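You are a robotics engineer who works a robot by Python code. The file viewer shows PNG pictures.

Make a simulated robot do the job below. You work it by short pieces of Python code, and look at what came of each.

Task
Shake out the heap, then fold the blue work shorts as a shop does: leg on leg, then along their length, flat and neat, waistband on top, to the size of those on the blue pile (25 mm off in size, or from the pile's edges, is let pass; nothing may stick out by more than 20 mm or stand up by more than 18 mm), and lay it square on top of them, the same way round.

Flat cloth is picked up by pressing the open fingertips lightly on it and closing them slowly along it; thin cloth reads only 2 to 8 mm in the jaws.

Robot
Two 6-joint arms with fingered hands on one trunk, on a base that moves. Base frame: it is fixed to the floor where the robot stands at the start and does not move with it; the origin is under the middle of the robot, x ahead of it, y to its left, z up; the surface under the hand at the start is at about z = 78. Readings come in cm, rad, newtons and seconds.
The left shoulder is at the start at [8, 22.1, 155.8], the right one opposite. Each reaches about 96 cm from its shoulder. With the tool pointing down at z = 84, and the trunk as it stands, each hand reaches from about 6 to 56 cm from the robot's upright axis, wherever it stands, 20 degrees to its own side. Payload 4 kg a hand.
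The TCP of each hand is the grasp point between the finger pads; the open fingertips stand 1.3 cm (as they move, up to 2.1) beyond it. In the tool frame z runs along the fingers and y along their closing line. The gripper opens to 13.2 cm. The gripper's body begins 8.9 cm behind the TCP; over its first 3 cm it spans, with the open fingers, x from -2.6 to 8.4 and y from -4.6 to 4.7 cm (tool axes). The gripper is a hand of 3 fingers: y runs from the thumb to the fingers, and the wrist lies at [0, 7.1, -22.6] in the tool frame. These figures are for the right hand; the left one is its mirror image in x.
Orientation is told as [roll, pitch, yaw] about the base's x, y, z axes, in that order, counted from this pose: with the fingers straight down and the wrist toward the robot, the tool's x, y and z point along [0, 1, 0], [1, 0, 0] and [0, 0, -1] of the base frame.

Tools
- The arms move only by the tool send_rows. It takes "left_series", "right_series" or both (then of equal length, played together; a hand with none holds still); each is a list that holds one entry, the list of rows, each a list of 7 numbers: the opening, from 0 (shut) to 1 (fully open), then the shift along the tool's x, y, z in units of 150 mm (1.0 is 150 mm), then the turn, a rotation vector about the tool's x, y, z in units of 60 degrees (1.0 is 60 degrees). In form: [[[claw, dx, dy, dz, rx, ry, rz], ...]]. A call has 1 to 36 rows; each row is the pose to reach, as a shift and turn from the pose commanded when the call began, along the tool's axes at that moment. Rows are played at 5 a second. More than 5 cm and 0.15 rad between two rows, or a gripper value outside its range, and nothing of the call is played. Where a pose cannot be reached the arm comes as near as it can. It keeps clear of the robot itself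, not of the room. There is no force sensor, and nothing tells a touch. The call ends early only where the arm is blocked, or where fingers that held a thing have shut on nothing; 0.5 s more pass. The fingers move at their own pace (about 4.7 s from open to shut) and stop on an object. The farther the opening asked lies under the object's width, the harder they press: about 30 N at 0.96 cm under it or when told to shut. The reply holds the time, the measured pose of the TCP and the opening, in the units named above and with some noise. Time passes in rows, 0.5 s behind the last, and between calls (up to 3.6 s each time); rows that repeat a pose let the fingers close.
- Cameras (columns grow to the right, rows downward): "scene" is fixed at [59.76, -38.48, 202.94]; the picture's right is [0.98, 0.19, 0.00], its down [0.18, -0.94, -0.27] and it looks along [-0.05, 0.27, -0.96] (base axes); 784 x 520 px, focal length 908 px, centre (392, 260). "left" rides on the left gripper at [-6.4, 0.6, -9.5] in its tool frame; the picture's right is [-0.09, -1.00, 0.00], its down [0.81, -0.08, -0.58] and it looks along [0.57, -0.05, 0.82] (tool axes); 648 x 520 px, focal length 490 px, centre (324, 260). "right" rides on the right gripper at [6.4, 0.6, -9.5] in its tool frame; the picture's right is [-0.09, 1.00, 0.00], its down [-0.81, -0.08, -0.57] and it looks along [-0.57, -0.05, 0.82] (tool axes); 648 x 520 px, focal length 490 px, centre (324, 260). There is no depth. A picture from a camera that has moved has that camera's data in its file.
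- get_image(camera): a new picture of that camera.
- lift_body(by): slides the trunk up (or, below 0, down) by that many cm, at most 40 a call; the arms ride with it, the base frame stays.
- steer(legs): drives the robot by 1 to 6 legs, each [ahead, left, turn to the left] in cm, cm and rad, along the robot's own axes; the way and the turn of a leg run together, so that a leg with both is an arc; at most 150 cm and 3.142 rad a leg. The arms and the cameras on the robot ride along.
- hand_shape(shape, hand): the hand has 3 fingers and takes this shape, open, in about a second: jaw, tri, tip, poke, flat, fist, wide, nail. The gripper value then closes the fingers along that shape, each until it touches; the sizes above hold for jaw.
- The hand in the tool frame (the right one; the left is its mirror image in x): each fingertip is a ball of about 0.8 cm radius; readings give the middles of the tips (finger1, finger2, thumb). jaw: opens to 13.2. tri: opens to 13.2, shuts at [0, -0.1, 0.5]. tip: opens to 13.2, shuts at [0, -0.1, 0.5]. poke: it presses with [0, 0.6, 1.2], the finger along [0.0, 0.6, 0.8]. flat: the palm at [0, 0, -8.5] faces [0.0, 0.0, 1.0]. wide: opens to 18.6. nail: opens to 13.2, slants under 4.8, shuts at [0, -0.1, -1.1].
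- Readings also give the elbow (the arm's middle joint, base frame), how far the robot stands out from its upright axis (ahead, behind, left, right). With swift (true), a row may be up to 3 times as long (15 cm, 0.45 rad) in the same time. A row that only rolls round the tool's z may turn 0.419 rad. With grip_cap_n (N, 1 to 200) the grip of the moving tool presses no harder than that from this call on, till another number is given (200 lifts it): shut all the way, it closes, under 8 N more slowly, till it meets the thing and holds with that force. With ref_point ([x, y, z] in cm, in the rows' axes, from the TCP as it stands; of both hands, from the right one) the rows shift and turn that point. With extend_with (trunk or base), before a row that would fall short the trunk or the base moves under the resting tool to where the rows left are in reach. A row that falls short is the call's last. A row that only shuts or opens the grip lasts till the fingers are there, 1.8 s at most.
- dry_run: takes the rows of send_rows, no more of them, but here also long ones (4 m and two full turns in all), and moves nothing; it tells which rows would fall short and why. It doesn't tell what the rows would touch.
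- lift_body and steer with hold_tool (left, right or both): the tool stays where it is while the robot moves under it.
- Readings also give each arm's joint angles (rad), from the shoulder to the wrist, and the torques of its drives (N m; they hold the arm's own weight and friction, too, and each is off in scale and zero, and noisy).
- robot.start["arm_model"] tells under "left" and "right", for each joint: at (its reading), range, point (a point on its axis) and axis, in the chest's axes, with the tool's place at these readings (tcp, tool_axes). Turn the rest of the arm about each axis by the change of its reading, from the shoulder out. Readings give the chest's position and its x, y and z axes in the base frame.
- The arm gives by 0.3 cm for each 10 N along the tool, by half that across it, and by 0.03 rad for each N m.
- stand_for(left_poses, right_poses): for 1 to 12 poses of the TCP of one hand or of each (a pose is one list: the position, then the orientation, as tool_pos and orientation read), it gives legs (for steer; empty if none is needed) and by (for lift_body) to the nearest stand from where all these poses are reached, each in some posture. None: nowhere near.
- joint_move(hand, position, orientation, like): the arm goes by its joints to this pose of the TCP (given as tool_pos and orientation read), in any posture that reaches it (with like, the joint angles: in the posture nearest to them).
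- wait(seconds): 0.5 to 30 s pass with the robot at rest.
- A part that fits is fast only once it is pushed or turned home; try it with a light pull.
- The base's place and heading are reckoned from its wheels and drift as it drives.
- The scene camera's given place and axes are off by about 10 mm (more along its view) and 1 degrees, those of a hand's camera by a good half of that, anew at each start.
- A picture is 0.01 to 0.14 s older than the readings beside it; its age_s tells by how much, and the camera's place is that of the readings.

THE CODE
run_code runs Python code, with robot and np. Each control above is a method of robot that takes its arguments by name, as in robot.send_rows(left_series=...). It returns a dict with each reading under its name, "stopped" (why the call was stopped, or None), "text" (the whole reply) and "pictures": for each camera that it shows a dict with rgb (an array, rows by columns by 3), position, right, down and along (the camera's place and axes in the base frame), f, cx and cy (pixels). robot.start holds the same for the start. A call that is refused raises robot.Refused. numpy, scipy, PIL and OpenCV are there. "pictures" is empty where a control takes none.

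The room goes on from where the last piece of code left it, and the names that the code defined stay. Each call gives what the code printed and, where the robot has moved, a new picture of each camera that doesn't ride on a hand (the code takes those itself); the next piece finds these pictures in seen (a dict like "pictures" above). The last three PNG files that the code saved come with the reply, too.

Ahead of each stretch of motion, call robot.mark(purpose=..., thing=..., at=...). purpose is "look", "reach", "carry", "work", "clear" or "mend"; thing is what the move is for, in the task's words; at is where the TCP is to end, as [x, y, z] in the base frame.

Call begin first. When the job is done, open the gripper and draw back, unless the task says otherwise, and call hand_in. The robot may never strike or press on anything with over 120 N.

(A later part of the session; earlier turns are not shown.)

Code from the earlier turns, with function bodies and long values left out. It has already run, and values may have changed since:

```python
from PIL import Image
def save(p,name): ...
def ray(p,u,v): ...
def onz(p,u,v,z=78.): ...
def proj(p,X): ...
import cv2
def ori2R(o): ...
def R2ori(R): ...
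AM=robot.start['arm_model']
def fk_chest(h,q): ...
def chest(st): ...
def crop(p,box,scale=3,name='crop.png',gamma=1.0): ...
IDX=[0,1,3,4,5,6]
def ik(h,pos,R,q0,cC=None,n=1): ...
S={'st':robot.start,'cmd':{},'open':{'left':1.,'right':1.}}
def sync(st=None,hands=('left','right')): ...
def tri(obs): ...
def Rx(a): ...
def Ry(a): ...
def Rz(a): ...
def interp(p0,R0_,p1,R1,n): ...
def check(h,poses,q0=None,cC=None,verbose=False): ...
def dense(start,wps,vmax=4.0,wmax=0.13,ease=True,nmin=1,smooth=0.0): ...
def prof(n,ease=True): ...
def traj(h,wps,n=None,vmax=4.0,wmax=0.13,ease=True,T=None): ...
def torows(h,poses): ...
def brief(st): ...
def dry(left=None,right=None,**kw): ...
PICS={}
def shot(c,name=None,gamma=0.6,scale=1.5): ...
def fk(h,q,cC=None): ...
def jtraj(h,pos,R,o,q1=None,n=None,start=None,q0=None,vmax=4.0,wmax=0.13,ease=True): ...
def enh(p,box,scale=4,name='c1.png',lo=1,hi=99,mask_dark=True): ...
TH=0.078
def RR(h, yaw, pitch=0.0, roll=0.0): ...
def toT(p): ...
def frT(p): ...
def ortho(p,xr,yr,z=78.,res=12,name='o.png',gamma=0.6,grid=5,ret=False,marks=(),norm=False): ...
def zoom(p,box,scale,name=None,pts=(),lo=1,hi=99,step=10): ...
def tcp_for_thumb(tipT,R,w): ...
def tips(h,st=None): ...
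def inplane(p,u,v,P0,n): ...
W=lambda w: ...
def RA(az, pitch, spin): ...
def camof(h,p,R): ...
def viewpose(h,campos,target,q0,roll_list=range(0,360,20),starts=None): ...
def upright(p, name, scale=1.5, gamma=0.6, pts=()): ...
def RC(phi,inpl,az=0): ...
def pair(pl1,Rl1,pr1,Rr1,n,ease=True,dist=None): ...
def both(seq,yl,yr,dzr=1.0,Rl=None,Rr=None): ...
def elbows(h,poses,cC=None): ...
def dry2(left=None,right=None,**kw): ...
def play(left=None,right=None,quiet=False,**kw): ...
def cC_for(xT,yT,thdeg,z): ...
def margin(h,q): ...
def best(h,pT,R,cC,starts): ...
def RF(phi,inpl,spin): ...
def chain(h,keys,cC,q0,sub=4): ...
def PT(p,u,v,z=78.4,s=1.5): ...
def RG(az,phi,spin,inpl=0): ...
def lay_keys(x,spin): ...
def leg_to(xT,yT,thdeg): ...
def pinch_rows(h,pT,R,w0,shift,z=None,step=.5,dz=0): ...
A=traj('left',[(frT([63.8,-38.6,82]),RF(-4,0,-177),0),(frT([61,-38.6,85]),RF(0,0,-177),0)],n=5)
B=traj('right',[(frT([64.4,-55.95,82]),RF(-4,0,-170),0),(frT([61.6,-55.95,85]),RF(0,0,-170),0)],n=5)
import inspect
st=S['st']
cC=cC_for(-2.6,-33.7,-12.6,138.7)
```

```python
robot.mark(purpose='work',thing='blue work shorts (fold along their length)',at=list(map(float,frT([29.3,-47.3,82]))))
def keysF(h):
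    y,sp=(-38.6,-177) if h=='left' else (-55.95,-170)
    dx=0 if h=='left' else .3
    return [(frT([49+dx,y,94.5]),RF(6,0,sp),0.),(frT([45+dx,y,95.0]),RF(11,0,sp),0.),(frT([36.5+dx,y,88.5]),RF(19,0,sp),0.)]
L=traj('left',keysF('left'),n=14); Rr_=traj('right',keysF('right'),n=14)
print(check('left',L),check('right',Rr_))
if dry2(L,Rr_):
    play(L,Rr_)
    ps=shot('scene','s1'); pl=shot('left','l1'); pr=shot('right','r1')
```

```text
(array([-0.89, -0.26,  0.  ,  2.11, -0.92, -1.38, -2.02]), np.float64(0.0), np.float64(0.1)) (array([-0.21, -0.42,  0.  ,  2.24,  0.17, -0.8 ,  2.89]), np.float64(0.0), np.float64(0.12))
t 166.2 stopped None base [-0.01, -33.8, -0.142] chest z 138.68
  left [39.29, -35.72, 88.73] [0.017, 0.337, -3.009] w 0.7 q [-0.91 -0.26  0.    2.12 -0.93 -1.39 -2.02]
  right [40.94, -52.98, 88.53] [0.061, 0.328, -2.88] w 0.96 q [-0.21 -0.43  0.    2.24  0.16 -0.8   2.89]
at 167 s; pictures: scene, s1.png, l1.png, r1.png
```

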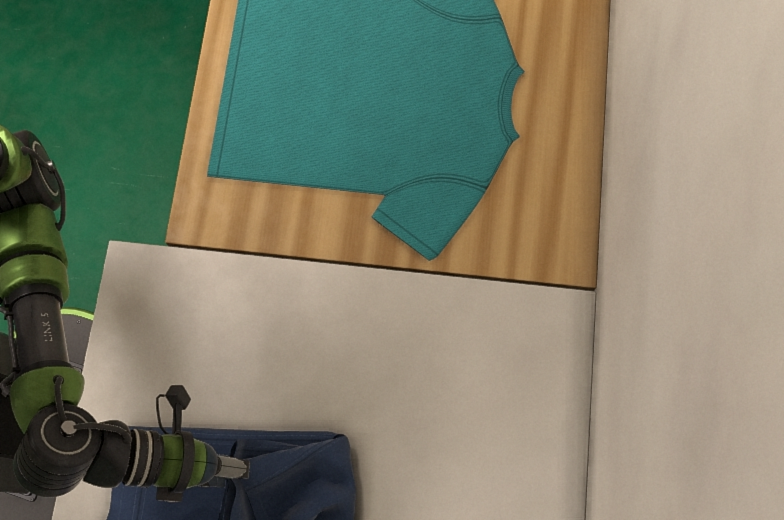

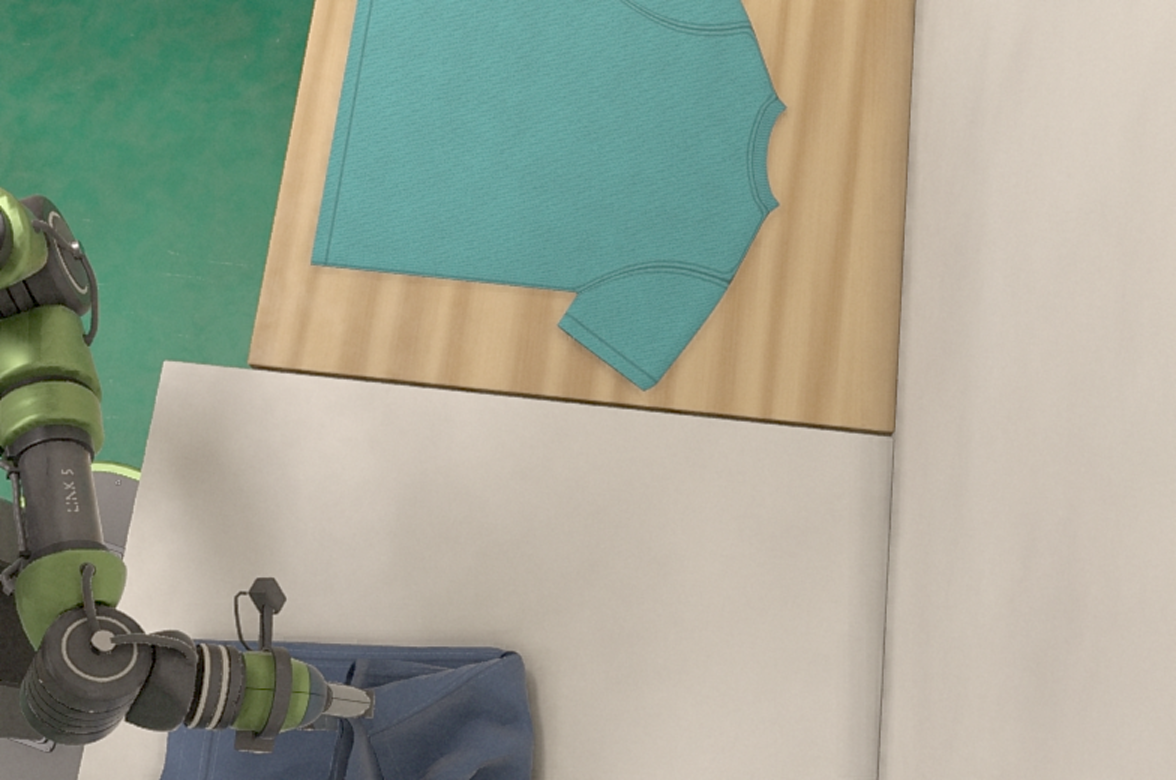

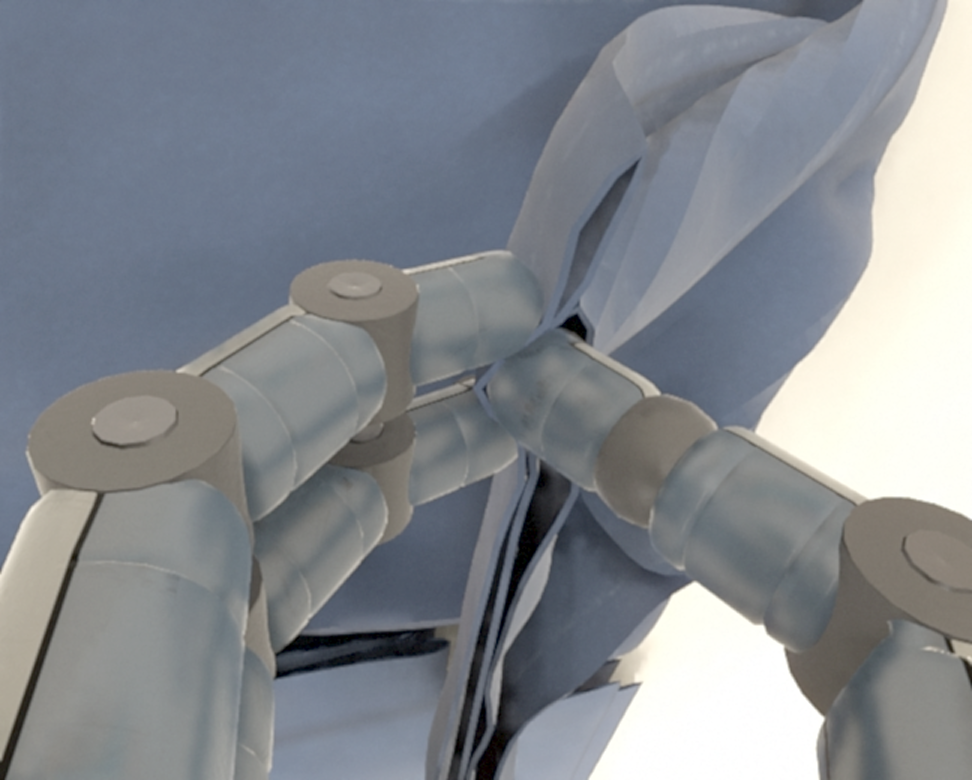

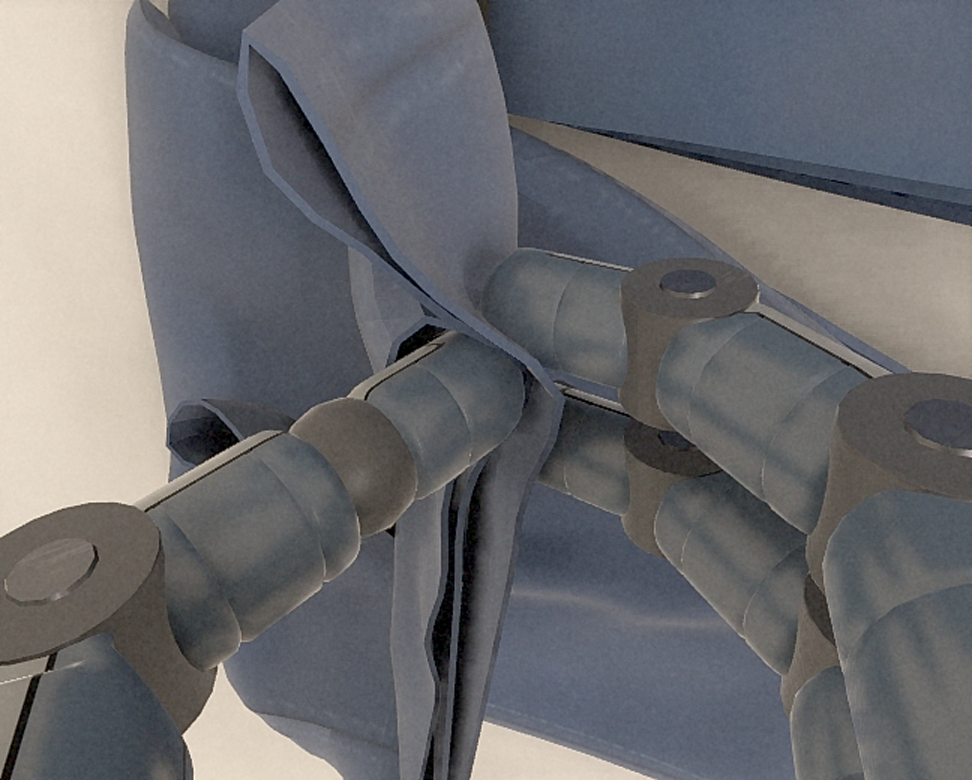

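```python
zoom(ps,(190,400,400,520),5,'z1.png')
ortho(ps,(15,55),(-48,-25),z=80,res=24,name='o1.png')
print(PT(ps,530,720,79.5),PT(ps,515,655,79.5),PT(ps,180,641,78.6))
```

```text
[ 50.96 -38.76  79.5 ] [ 48.95 -33.3   79.5 ] [ 18.69 -35.33  78.6 ]
at 167 s; pictures: z1.png, o1.png
```

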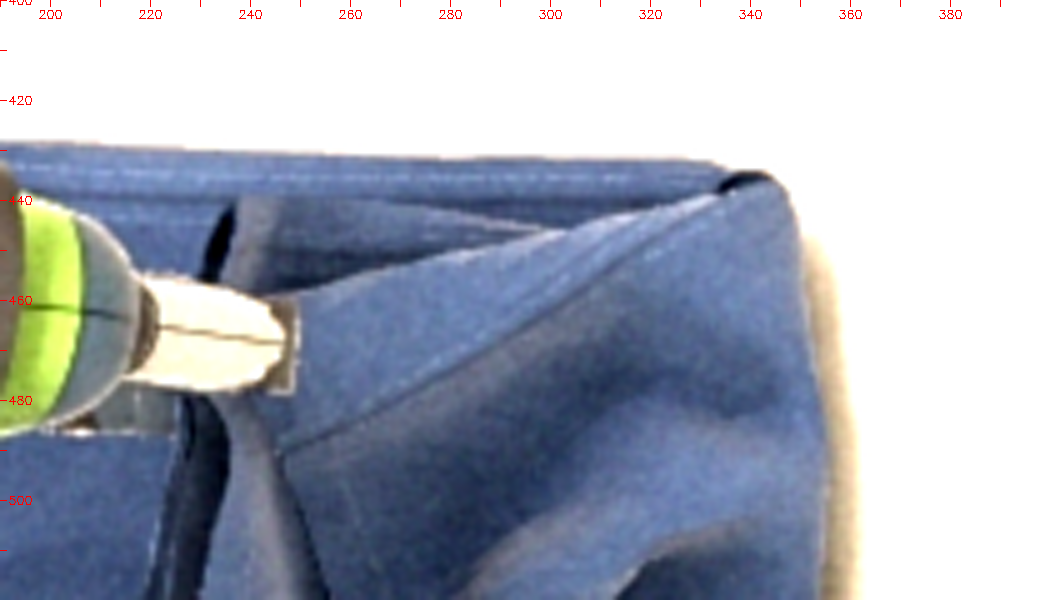

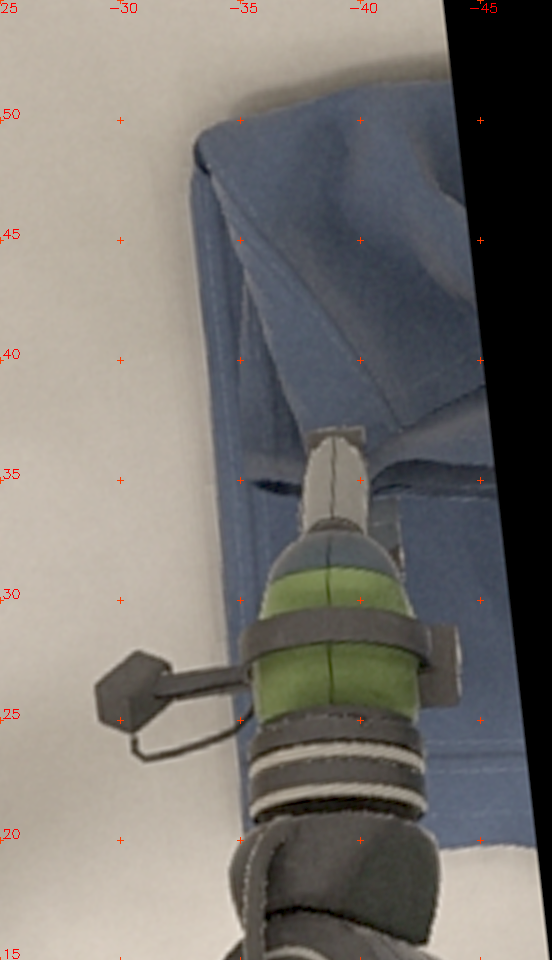

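```python
def keysF(h):
    y,sp=(-38.3,-177) if h=='left' else (-55.95,-170)
    dx=0 if h=='left' else .3
    return [(frT([32+dx,y,84.5]),RF(23,0,sp),0.),(frT([29.6+dx,y,81.8]),RF(27,0,sp),0.)]
L=traj('left',keysF('left'),n=6); Rr_=traj('right',keysF('right'),n=6)
print(check('left',L),check('right',Rr_))
if dry2(L,Rr_):
    play(L,Rr_)
    ps=shot('scene'); pl=shot('left','l1'); pr=shot('right','r1')
    ortho(ps,(15,55),(-48,-25),z=80,res=24,name='o1.png')
```

```text
(array([-1.22, -0.35,  0.  ,  1.93, -1.16, -1.49, -1.59]), np.float64(0.0), np.float64(0.1)) (array([-0.2 , -0.67,  0.  ,  2.11,  0.44, -0.31,  2.58]), np.float64(0.0), np.float64(0.12))
t 168.3 stopped None base [-0.0, -33.8, -0.142] chest z 138.69
  left [32.42, -36.06, 82.12] [0.031, 0.475, -3.005] w 0.7 q [-1.24 -0.35  0.    1.94 -1.17 -1.5  -1.59]
  right [34.12, -53.44, 81.94] [0.086, 0.47, -2.868] w 0.94 q [-0.2  -0.68  0.    2.12  0.46 -0.3   2.56]
at 169 s; pictures: scene, l1.png, r1.png, o1.png
```

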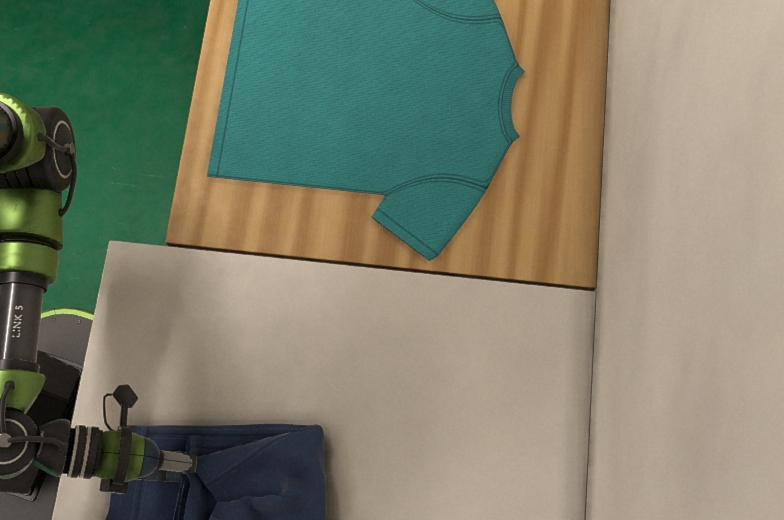

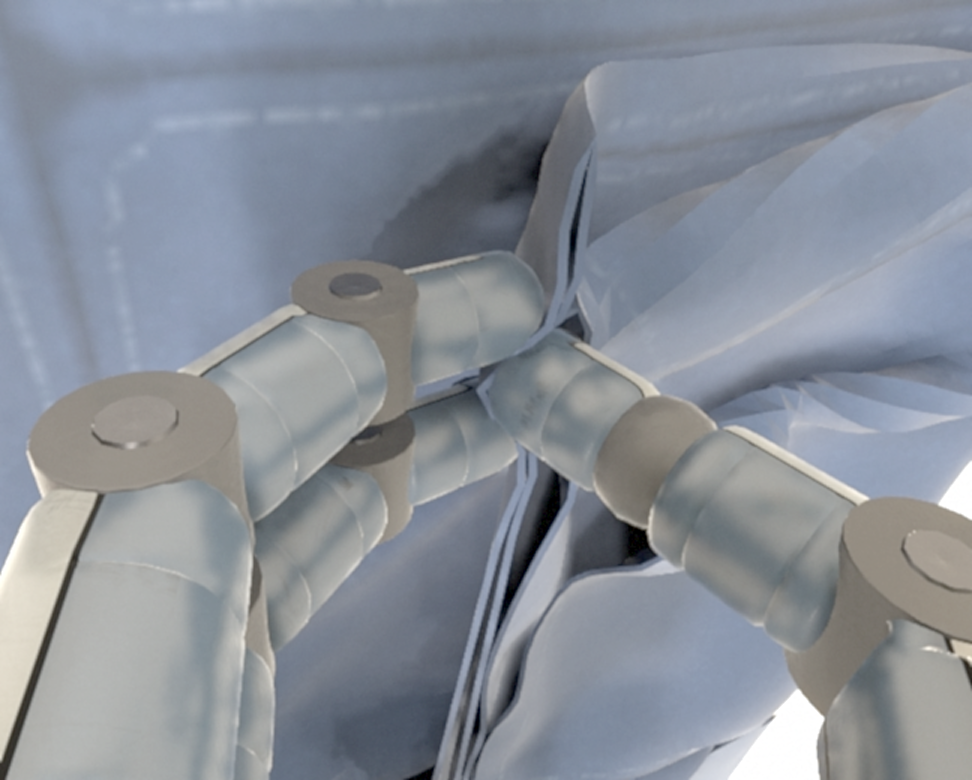

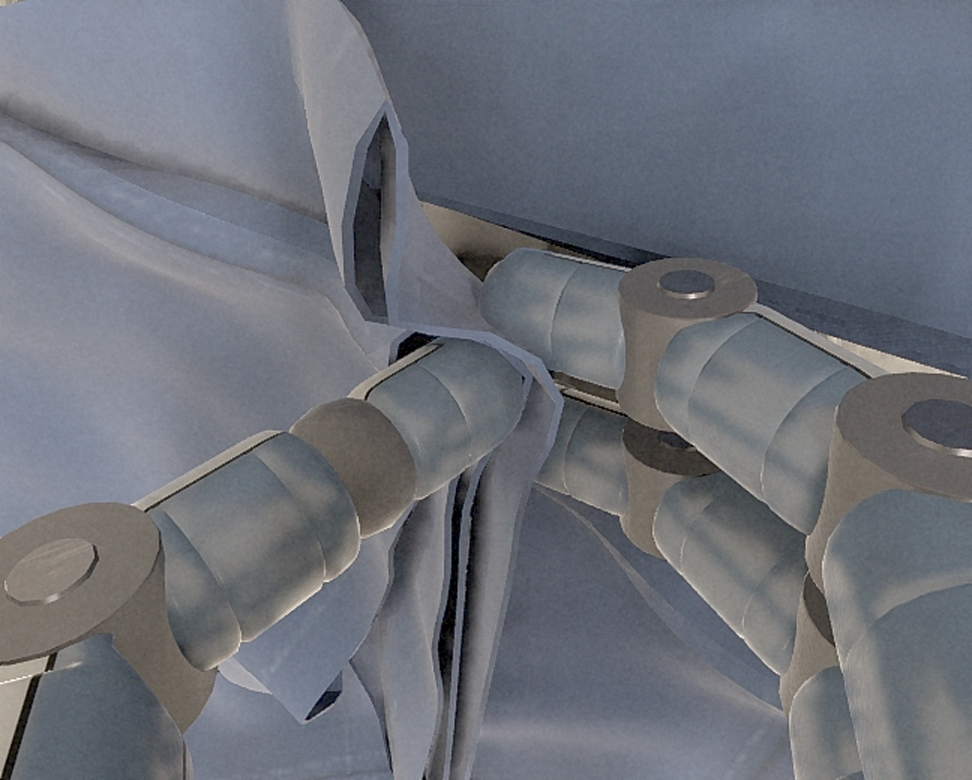

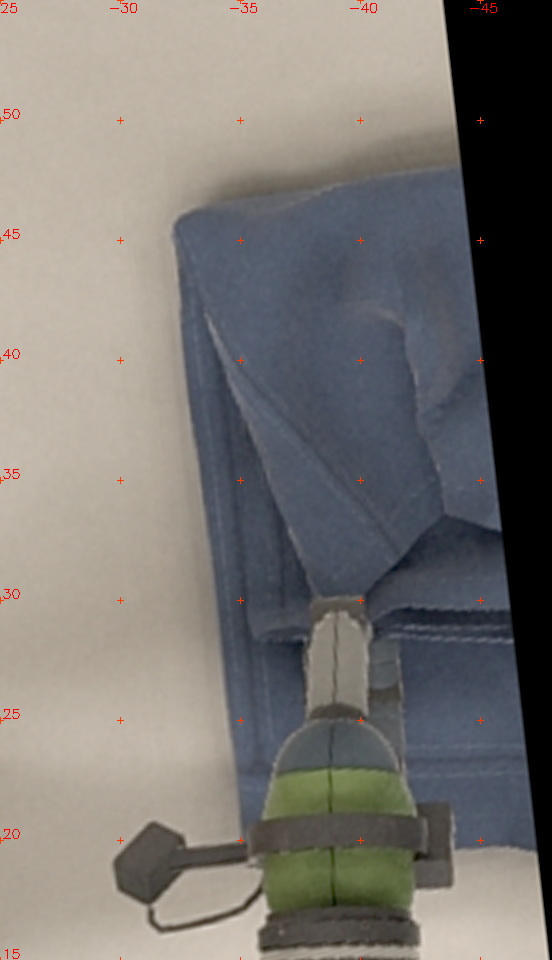

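```python
robot.mark(purpose='clear',thing='blue work shorts',at=list(map(float,frT([34,-47,104]))))
def rel(h):
    y,sp,dx,dz,y2=(-38.3,-177,0,0,-31) if h=='left' else (-55.95,-170,.3,.4,-60)
    R=RF(27,0,sp)
    rows=[(frT([29.6+dx,y,81.9+dz]),R,W(1.6)),(frT([29.2+dx,y,82.1+dz]),R,W(2.0)),(frT([28+dx,y,82.5+dz]),R,W(2.3)),(frT([26.5+dx,y,83.3+dz]),R,W(2.6)),(frT([25.5+dx,y,85.5+dz]),RF(24,0,sp),W(3.1))]
    P0=np.array([25.5+dx,y,85.5+dz]); P1=np.array([34,y2,104.])
    for s_ in prof(8,True):
        rows.append((frT(P0+(P1-P0)*np.array([s_**1.5,s_**1.5,s_])),RF(24+(8-24)*s_,0,sp),W(3.1+4.5*s_)))
    return rows
L=rel('left'); Rr_=rel('right')
print(check('left',L),check('right',Rr_)); print(elbows('right',Rr_)[-3:]); print(elbows('left',L)[-3:])
if dry2(L,Rr_):
    play(L,Rr_)
    ps=shot('scene'); pl=shot('left','l1'); pr=shot('right','r1')
    ortho(ps,(15,55),(-48,-25),z=80,res=24,name='o1.png')
```

```text
(array([-0.69, -0.11,  0.  ,  2.57, -0.69, -1.84, -2.59]), np.float64(1.1), np.float64(0.16)) (array([-0.03, -0.1 ,  0.  ,  2.57,  0.25, -1.66,  2.9 ]), np.float64(0.69), np.float64(0.22))
[[  0.7  -22.44 -37.04  -0.05  -1.44   0.69]
 [  5.32 -22.17 -37.59  -0.04  -1.59   0.42]
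 [  7.48 -22.08 -37.65  -0.03  -1.66   0.13]]
[[  3.77  26.41 -37.22  -0.85  -1.73   0.  ]
 [  5.74  23.78 -37.57  -0.74  -1.8    0.69]
 [  7.21  22.4  -37.65  -0.69  -1.84   1.1 ]]
left hand would fall short: row 12, 13 (row 12: joint 3 at its end (1 is at the shoulder); short by 2.9 cm and 0.035 rad; the last pose is in reach with the trunk moved by 5.0 cm; with extend_with the robot looks for a place from which the rows are in reach)
right hand would fall short: row 10, 11, 12, 13 (row 10: joint 3 at its end (1 is at the shoulder); short by 2.3 cm and 0.035 rad; the last pose is in reach with the trunk moved by 5.0 cm; with extend_with the robot looks for a place from which the rows are in reach)
left fingertips at the last pose, as now bent (base frame): [[35.4, -27.2, 103.7], [35.8, -29.6, 103.7], [36.5, -28.3, 104.2]]
right fingertips at the last pose, as now bent (base frame): [[38.3, -58.5, 103.7], [37.6, -56.2, 103.6], [39.0, -57.1, 104.2]]
at 169 s; pictures: scene
```

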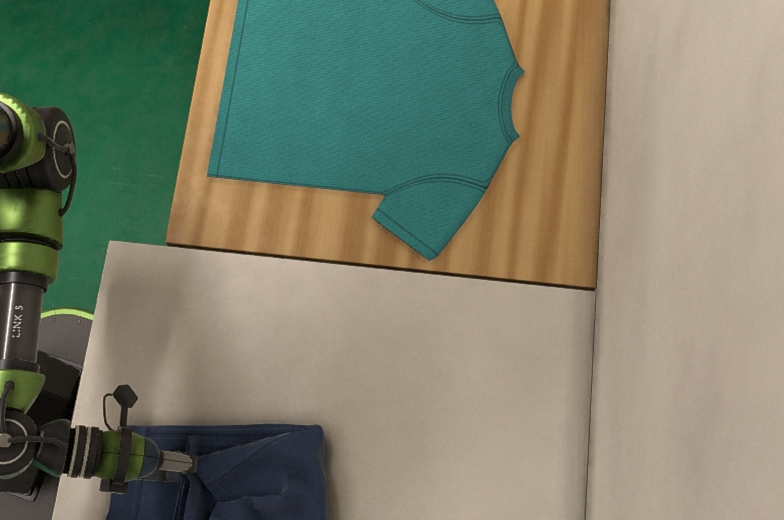

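```python
robot.mark(purpose='clear',thing='blue work shorts',at=list(map(float,frT([39,-47,100]))))
def rel(h):
    y,sp,dx,dz,y2=(-38.3,-177,0,0,-31) if h=='left' else (-55.95,-170,.3,.4,-60)
    R=RF(27,0,sp)
    rows=[(frT([29.6+dx,y,81.9+dz]),R,W(1.6)),(frT([29.2+dx,y,82.1+dz]),R,W(2.0)),(frT([28+dx,y,82.5+dz]),R,W(2.3)),(frT([26.5+dx,y,83.3+dz]),R,W(2.6)),(frT([25.8+dx,y,85.5+dz]),RF(24,0,sp),W(3.1))]
    P0=np.array([25.8+dx,y,85.5+dz]); P1=np.array([38,y2,100.])
    for s_ in prof(8,True):
        rows.append((frT(P0+(P1-P0)*np.array([s_**1.3,s_**1.3,s_])),RF(24+(4-24)*s_,0,sp),W(3.1+4.5*s_)))
    return rows
L=rel('left'); Rr_=rel('right')
print(check('left',L),check('right',Rr_))
if dry2(L,Rr_):
    play(L,Rr_)
    ps=shot('scene'); pl=shot('left','l1'); pr=shot('right','r1')
    ortho(ps,(15,55),(-48,-25),z=80,res=24,name='o1.png')
```

```text
(array([-0.51, -0.12,  0.  ,  2.46, -0.51, -1.71, -2.6 ]), np.float64(0.0), np.float64(0.16)) (array([-0.07, -0.04,  0.  ,  2.37,  0.21, -1.59,  2.9 ]), np.float64(0.0), np.float64(0.2))
t 171.7 stopped None base [-0.01, -33.8, -0.142] chest z 138.68
  left [40.16, -28.0, 100.16] [0.005, 0.07, -3.011] w 7.6 q [-0.53 -0.13  0.    2.48 -0.52 -1.72 -2.6 ]
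  right [42.46, -56.96, 100.09] [0.012, 0.072, -2.889] w 7.62 q [-0.07 -0.06  0.    2.4   0.21 -1.6   2.9 ]
at 172 s; pictures: scene, l1.png, r1.png, o1.png
```

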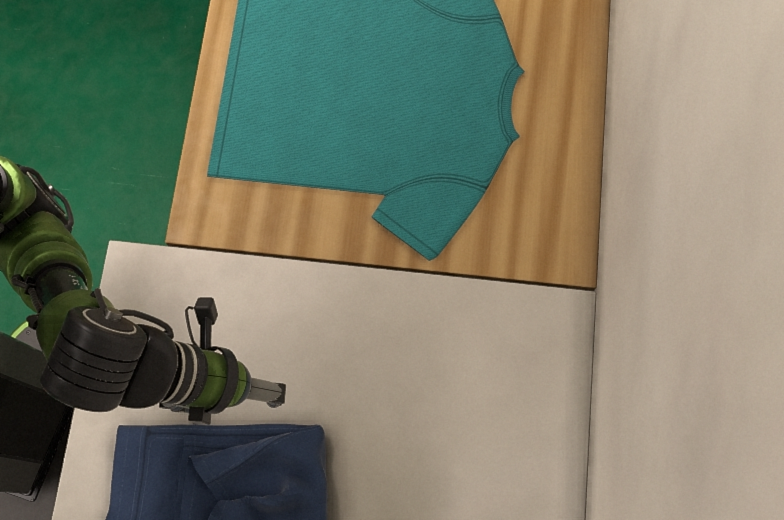

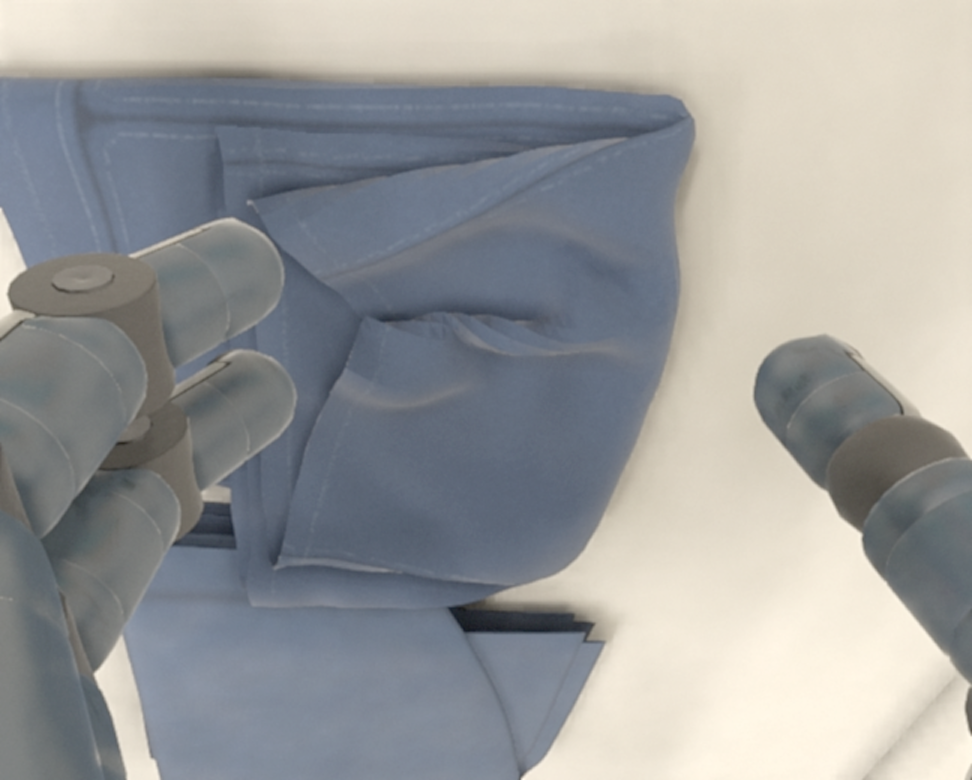

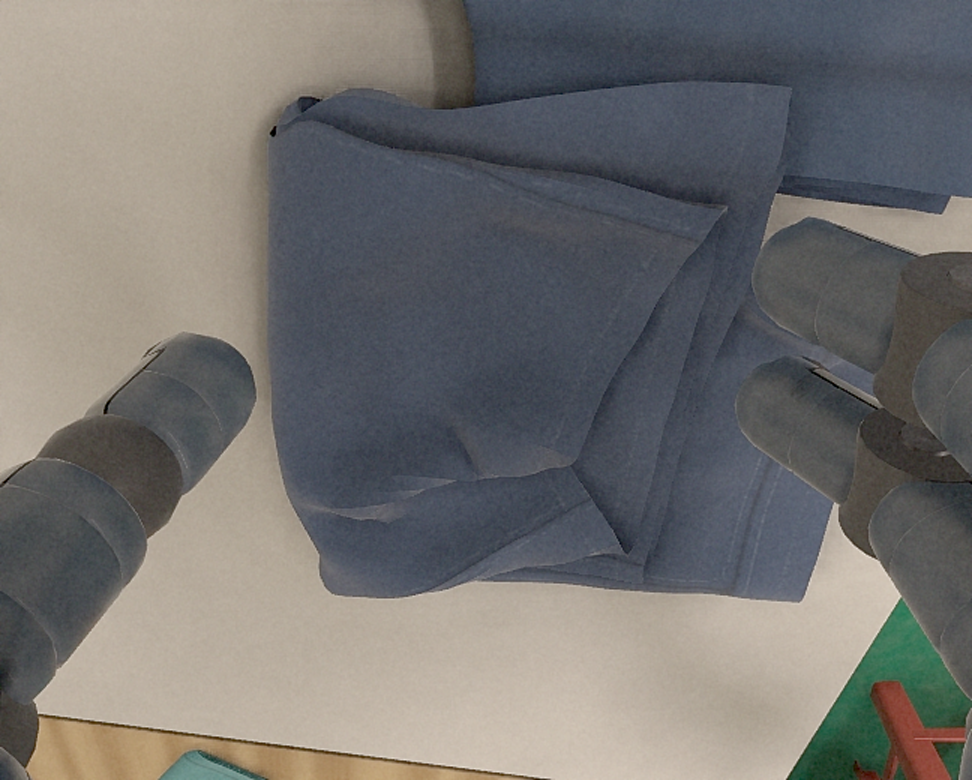

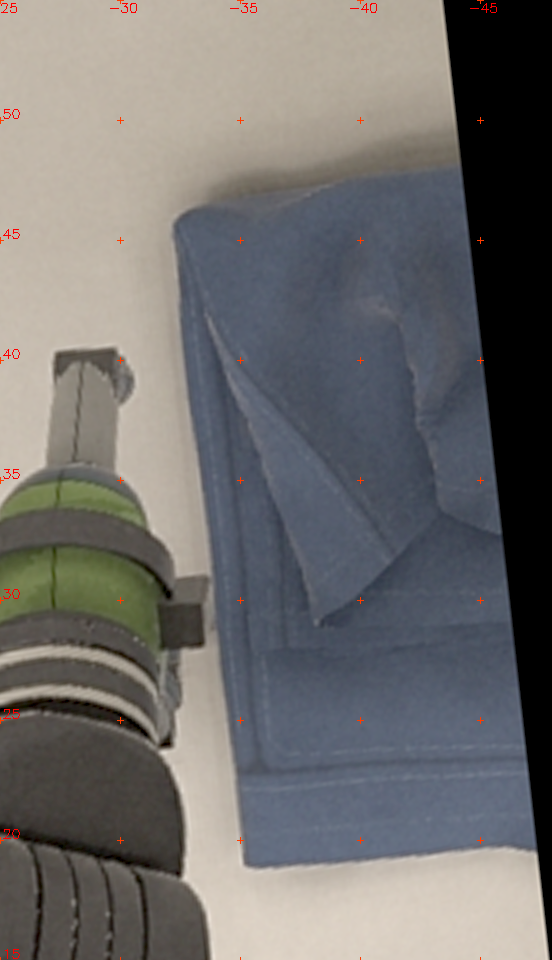

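```python
ortho(pr,(14,54),(-66,-26),z=80,res=22,name='o1.png')
ortho(pl,(14,54),(-66,-26),z=80,res=22,name='o2.png')
k=1/1.5
pts={'top inner corner':((249,202),(627,553)),'top outer corner':((275,568),(726,208)),'pleat hem':((365,318),(573,464)),'low leg outer':((250,605),(791,87)),'low leg inner':((217,128),(642,583)),'seam hem':((325,280),(589,500))}
for n_,(a,b) in pts.items():
    print(n_,tri([(pl,a[0]*k,a[1]*k),(pr,b[0]*k,b[1]*k)]))
```

```text
top inner corner (array([ 32.81, -34.26,  81.01]), [array([-9.2,  0.2]), array([-6.3, -1.5])])
top outer corner (array([ 34.93, -54.42,  82.32]), [array([-10.2,   2. ]), array([-14.6,  -1.9])])
pleat hem (array([ 37.48, -39.17,  80.34]), [array([-15.4,   0.3]), array([-13.2,  -1.4])])
low leg outer (array([ 33.8 , -58.79,  81.47]), [array([-7.7,  1.9]), array([-12.8,  -1.3])])
low leg inner (array([ 31.34, -31.74,  80.64]), [array([-12.1,   0.2]), array([-7.5, -2. ])])
seam hem (array([ 35.87, -37.32,  80.72]), [array([-11.2,   0.3]), array([-8.9, -1.4])])
at 172 s; pictures: o1.png, o2.png
```

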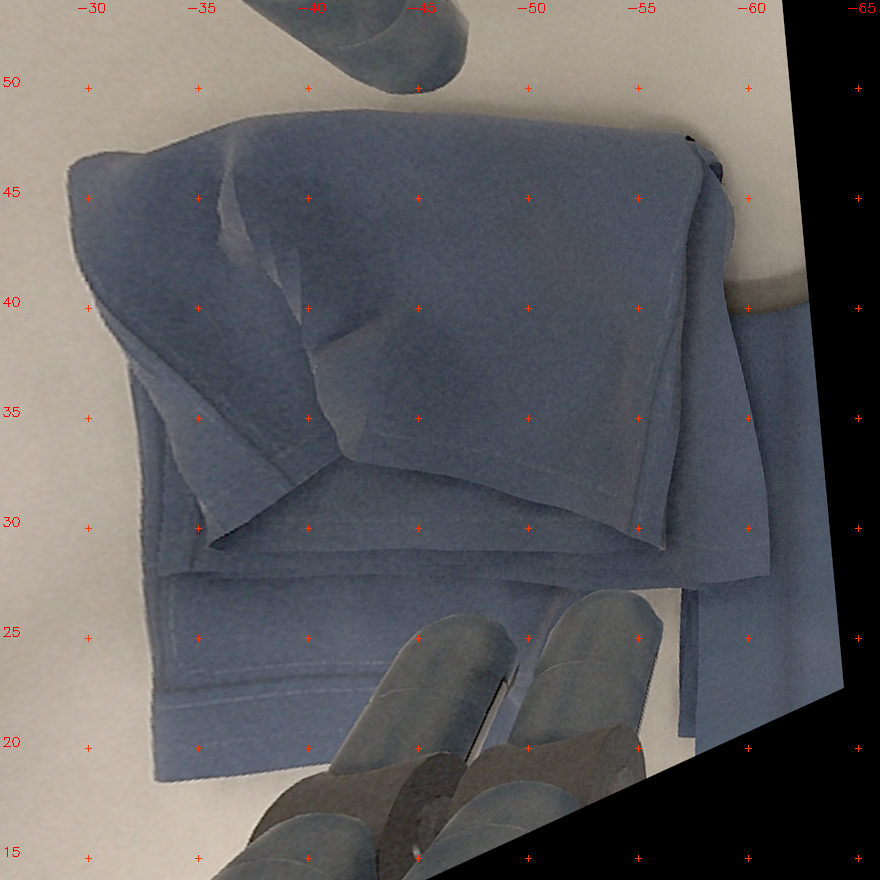

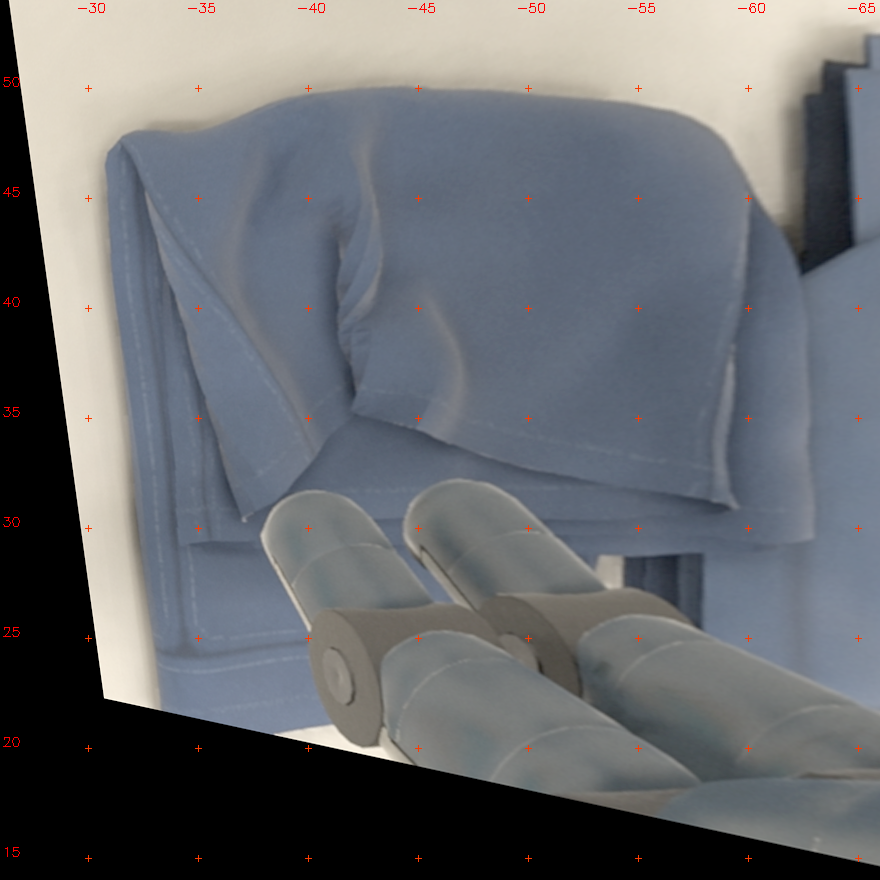

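```python
st=S['st']
print(st['left_fingertips'],st['right_fingertips'],st['stands out'],st['trunk travel left (down, up)'])
print(PT(pr,880,690,0),PT(pr,930,770,0),PT(pr,880,690,40),PT(pr,930,770,40))
for n_,p in PICS.items():
    print(n_,np.round(toT(p['position']),0),np.round(Rz(-TH)@np.array(p['along']),2))
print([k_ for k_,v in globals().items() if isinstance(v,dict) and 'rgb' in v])
print(robot.start['pictures'].keys())
```

```text
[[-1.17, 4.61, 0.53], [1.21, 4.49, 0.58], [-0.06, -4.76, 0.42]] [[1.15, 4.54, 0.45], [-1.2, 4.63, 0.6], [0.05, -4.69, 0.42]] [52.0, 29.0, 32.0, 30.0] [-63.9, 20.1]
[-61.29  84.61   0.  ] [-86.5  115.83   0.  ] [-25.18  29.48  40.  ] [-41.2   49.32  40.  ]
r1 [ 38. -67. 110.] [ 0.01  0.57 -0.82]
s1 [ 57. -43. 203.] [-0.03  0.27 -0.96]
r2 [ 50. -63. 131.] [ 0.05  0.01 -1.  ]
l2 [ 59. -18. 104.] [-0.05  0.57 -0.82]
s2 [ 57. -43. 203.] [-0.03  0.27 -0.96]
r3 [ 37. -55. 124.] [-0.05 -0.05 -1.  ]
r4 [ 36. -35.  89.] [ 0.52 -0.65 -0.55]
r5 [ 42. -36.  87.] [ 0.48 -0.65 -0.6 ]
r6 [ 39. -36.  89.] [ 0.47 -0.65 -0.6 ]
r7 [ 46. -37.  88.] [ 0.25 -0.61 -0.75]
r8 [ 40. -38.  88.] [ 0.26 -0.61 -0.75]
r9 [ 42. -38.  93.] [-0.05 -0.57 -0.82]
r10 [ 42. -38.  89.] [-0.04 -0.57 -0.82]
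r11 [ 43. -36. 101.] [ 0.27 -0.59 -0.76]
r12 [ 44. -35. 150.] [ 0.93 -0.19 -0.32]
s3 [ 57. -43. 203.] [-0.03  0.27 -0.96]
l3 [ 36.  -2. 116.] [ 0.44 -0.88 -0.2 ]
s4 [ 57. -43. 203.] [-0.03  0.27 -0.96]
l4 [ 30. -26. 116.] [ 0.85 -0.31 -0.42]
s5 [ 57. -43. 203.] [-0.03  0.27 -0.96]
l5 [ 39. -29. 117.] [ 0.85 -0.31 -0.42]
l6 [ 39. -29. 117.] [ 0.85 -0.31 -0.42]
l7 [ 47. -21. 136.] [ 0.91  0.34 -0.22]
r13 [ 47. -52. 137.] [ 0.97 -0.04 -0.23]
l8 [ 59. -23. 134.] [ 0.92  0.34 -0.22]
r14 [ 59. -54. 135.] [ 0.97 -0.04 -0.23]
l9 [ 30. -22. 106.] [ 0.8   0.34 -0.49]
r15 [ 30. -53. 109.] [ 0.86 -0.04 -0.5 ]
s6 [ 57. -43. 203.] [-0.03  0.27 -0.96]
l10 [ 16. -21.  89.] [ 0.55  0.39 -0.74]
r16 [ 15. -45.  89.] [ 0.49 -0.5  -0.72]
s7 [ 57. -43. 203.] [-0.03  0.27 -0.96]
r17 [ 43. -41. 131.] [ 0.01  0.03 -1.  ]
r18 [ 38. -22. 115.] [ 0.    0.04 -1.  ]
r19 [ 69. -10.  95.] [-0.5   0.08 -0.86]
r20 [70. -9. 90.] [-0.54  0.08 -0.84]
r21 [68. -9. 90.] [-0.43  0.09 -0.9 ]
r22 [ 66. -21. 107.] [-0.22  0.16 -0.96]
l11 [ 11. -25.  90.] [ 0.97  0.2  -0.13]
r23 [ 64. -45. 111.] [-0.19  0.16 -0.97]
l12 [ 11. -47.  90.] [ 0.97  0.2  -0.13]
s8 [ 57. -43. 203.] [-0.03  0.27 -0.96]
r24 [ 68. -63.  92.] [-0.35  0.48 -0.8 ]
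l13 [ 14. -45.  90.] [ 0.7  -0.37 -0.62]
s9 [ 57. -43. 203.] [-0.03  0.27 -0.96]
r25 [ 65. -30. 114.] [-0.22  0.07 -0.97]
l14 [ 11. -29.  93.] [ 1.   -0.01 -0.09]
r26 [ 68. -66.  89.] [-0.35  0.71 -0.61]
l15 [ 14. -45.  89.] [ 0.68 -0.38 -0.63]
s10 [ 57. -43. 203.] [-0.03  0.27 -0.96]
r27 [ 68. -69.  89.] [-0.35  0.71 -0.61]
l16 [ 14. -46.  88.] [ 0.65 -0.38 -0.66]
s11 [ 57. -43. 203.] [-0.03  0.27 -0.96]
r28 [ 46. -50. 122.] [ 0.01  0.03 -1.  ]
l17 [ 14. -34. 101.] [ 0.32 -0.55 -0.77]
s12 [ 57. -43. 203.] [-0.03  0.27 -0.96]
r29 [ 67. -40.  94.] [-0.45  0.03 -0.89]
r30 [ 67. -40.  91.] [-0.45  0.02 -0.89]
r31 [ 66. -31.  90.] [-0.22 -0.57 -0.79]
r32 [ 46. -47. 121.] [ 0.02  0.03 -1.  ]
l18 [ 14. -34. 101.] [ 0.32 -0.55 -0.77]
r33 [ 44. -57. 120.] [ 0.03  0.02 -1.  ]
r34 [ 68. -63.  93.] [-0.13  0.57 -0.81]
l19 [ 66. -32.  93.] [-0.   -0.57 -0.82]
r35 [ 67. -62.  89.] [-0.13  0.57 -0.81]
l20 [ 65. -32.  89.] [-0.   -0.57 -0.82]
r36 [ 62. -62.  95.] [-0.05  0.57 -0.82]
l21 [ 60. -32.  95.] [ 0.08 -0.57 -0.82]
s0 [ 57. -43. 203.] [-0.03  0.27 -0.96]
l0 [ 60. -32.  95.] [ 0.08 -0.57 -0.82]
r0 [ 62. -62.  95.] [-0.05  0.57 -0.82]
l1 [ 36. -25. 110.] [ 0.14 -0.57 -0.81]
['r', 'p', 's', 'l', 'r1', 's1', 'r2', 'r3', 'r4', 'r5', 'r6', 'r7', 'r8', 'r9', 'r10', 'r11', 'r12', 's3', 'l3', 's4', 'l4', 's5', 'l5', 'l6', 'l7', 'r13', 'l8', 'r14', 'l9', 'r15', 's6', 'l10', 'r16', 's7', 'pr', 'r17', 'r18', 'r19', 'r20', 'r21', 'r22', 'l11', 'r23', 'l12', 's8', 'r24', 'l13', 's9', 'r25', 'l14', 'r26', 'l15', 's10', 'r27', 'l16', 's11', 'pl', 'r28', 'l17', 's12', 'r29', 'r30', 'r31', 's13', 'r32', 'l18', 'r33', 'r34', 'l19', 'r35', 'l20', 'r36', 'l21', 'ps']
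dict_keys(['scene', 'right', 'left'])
at 172 s; pictures: none, as the robot has not moved
```

```python
def mont(ps_,name,gamma=.6,cols=2):
    ims=[(np.clip(cv2.resize(p['rgb'],(648,520))/255.,0,1)**gamma*255).astype(np.uint8) for p in ps_]
    while len(ims)%cols: ims.append(np.zeros_like(ims[0]))
    Image.fromarray(np.vstack([np.hstack(ims[i:i+cols]) for i in range(0,len(ims),cols)])).save(name)
sp_=robot.start['pictures']
mont([sp_['left'],sp_['right'],sp_['scene'],PICS['r18']],'m1.png')
mont([PICS['l2'],PICS['r3'],PICS['r17'],PICS['r22']],'m2.png')
for c in sp_: print(c,toT(sp_[c]['position']),Rz(-TH)@np.array(sp_[c]['along']))
```

```text
scene [ 56.58 -43.02 202.94] [-0.03  0.27 -0.96]
right [ 59.21 -20.49 103.81] [-0.1  -0.57 -0.82]
left [ 61.8   11.01 103.68] [-0.01  0.58 -0.82]
at 172 s; pictures: m1.png, m2.png
```

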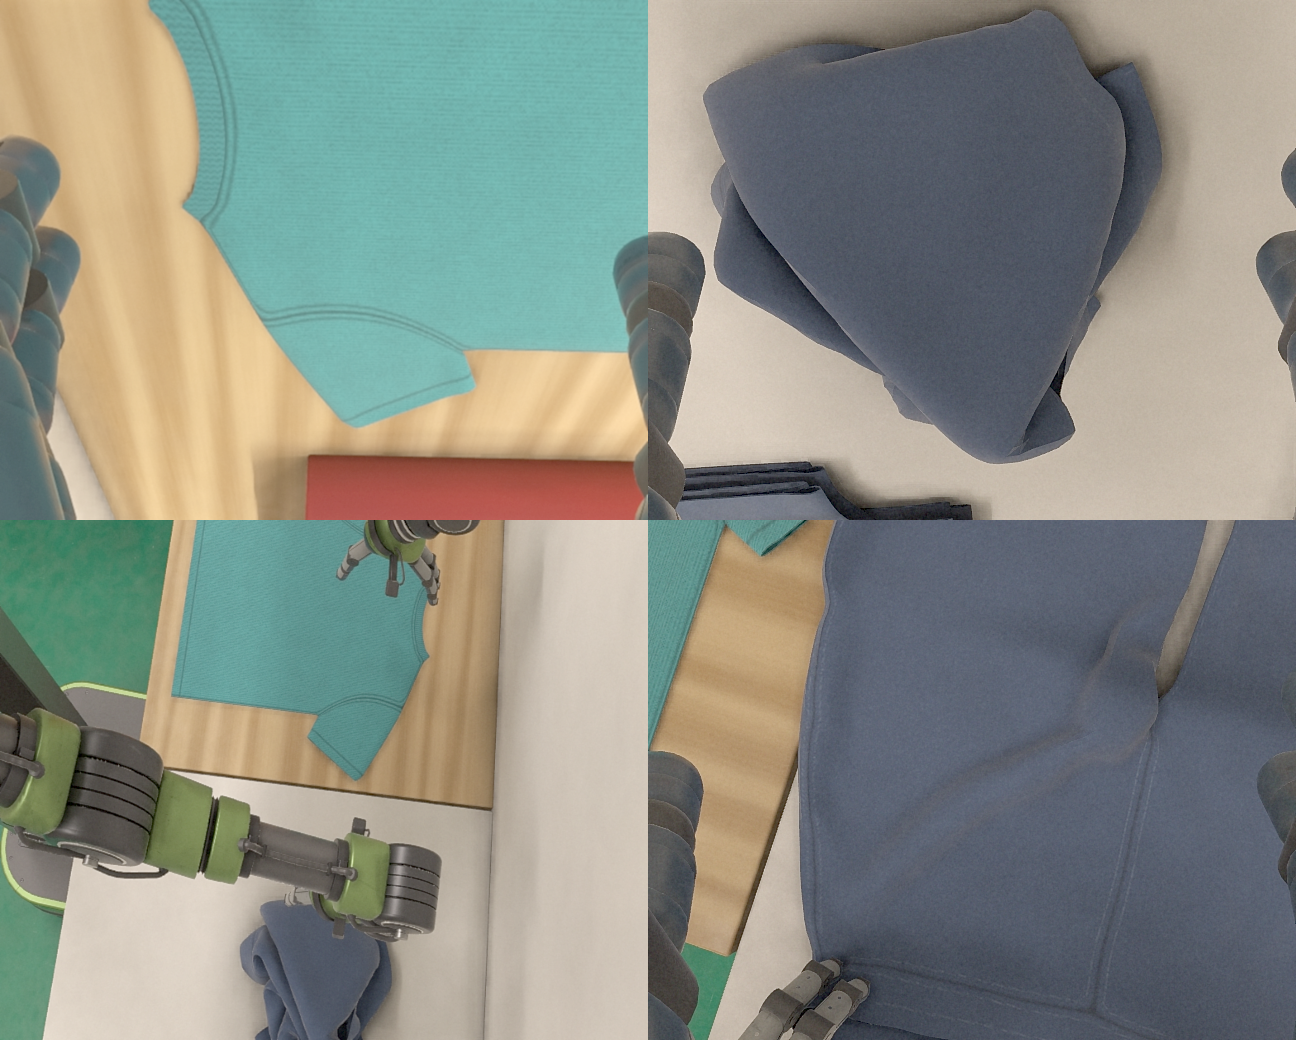

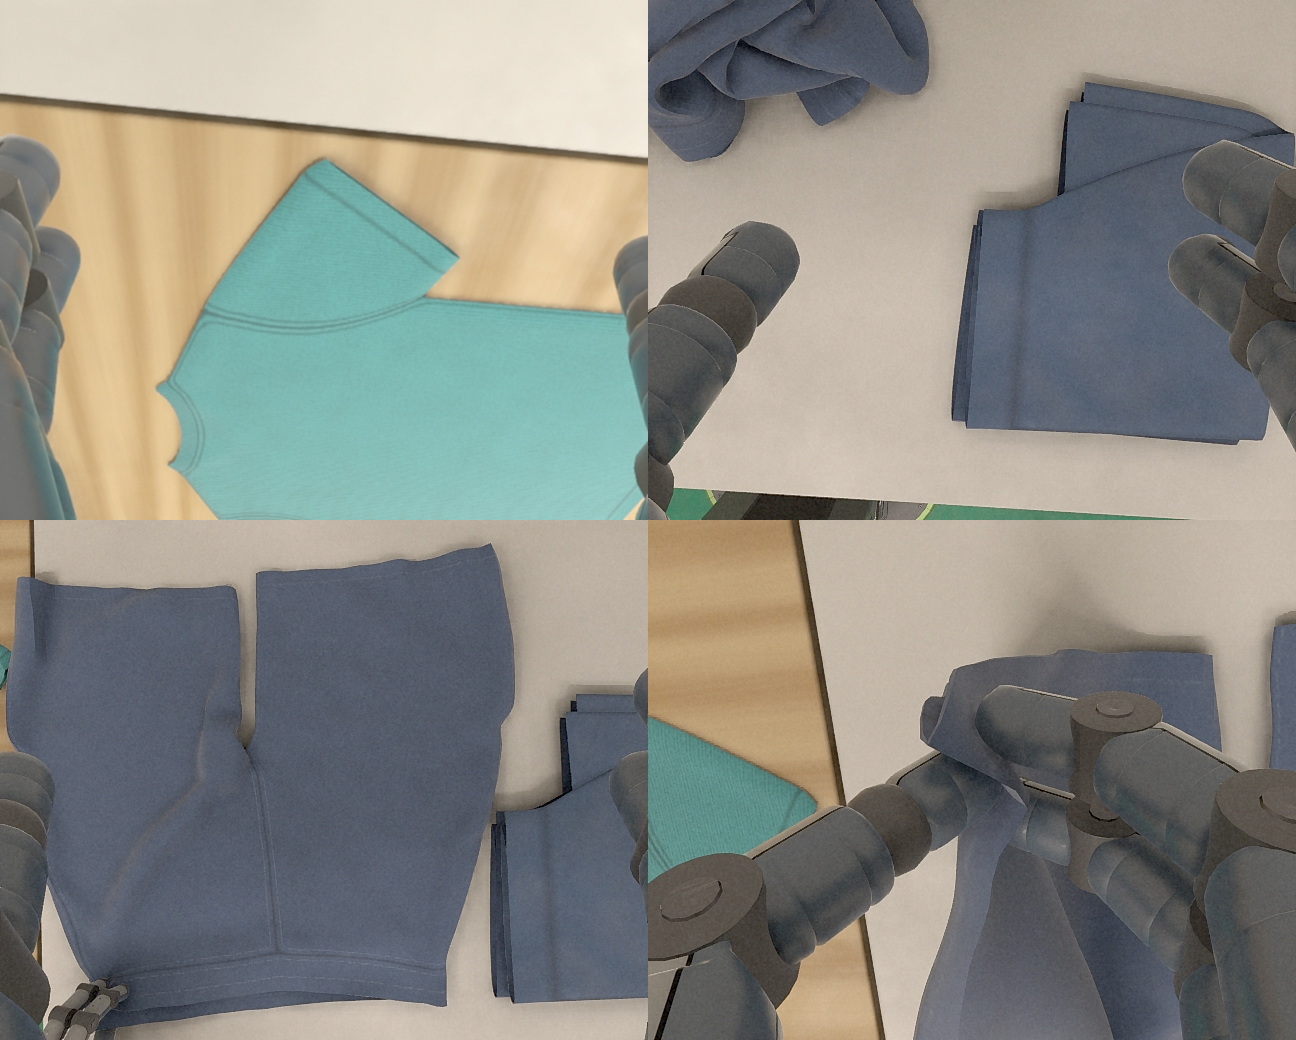

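```python
import types
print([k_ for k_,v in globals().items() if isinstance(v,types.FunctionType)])
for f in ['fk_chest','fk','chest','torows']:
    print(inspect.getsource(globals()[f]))
for h in ('left','right'):
    print(h,AM[h]['range']); print(np.round(fk_chest(h,np.array(S['st'][h+'_joint angles']))[2],1))
print(IDX)
```

```text
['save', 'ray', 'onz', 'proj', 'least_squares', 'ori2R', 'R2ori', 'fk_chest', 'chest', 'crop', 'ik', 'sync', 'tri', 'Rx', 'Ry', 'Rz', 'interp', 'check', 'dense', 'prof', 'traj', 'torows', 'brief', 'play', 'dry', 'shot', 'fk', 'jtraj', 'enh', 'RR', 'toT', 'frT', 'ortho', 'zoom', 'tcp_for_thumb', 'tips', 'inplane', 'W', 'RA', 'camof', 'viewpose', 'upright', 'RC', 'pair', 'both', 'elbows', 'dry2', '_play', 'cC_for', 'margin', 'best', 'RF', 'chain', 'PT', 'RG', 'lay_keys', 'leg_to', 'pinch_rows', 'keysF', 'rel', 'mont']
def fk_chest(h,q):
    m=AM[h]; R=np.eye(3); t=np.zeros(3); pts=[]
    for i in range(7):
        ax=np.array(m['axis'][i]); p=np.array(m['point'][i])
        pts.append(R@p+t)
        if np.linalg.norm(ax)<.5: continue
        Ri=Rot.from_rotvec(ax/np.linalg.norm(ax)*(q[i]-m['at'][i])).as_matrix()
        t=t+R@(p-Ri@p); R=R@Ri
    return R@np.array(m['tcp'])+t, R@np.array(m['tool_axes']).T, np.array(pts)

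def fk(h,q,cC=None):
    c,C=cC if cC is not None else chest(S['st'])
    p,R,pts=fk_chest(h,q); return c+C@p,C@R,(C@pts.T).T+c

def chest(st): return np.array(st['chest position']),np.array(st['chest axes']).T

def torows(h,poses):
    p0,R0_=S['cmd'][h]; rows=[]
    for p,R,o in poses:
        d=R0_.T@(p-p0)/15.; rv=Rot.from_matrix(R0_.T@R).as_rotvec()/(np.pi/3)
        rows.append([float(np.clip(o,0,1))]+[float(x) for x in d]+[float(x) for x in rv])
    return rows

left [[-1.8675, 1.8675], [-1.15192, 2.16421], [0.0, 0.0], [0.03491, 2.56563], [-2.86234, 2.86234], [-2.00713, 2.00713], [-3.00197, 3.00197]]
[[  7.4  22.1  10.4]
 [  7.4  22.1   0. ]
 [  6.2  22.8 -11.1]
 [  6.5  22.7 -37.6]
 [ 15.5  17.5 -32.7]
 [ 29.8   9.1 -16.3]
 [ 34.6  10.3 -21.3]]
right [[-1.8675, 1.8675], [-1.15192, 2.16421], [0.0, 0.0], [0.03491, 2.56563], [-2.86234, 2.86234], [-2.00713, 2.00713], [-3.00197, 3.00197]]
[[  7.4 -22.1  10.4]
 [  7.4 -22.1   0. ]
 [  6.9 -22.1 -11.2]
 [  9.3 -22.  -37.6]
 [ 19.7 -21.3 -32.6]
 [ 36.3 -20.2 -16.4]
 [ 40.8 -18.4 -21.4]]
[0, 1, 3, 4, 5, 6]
at 172 s; pictures: none, as the robot has not moved
```

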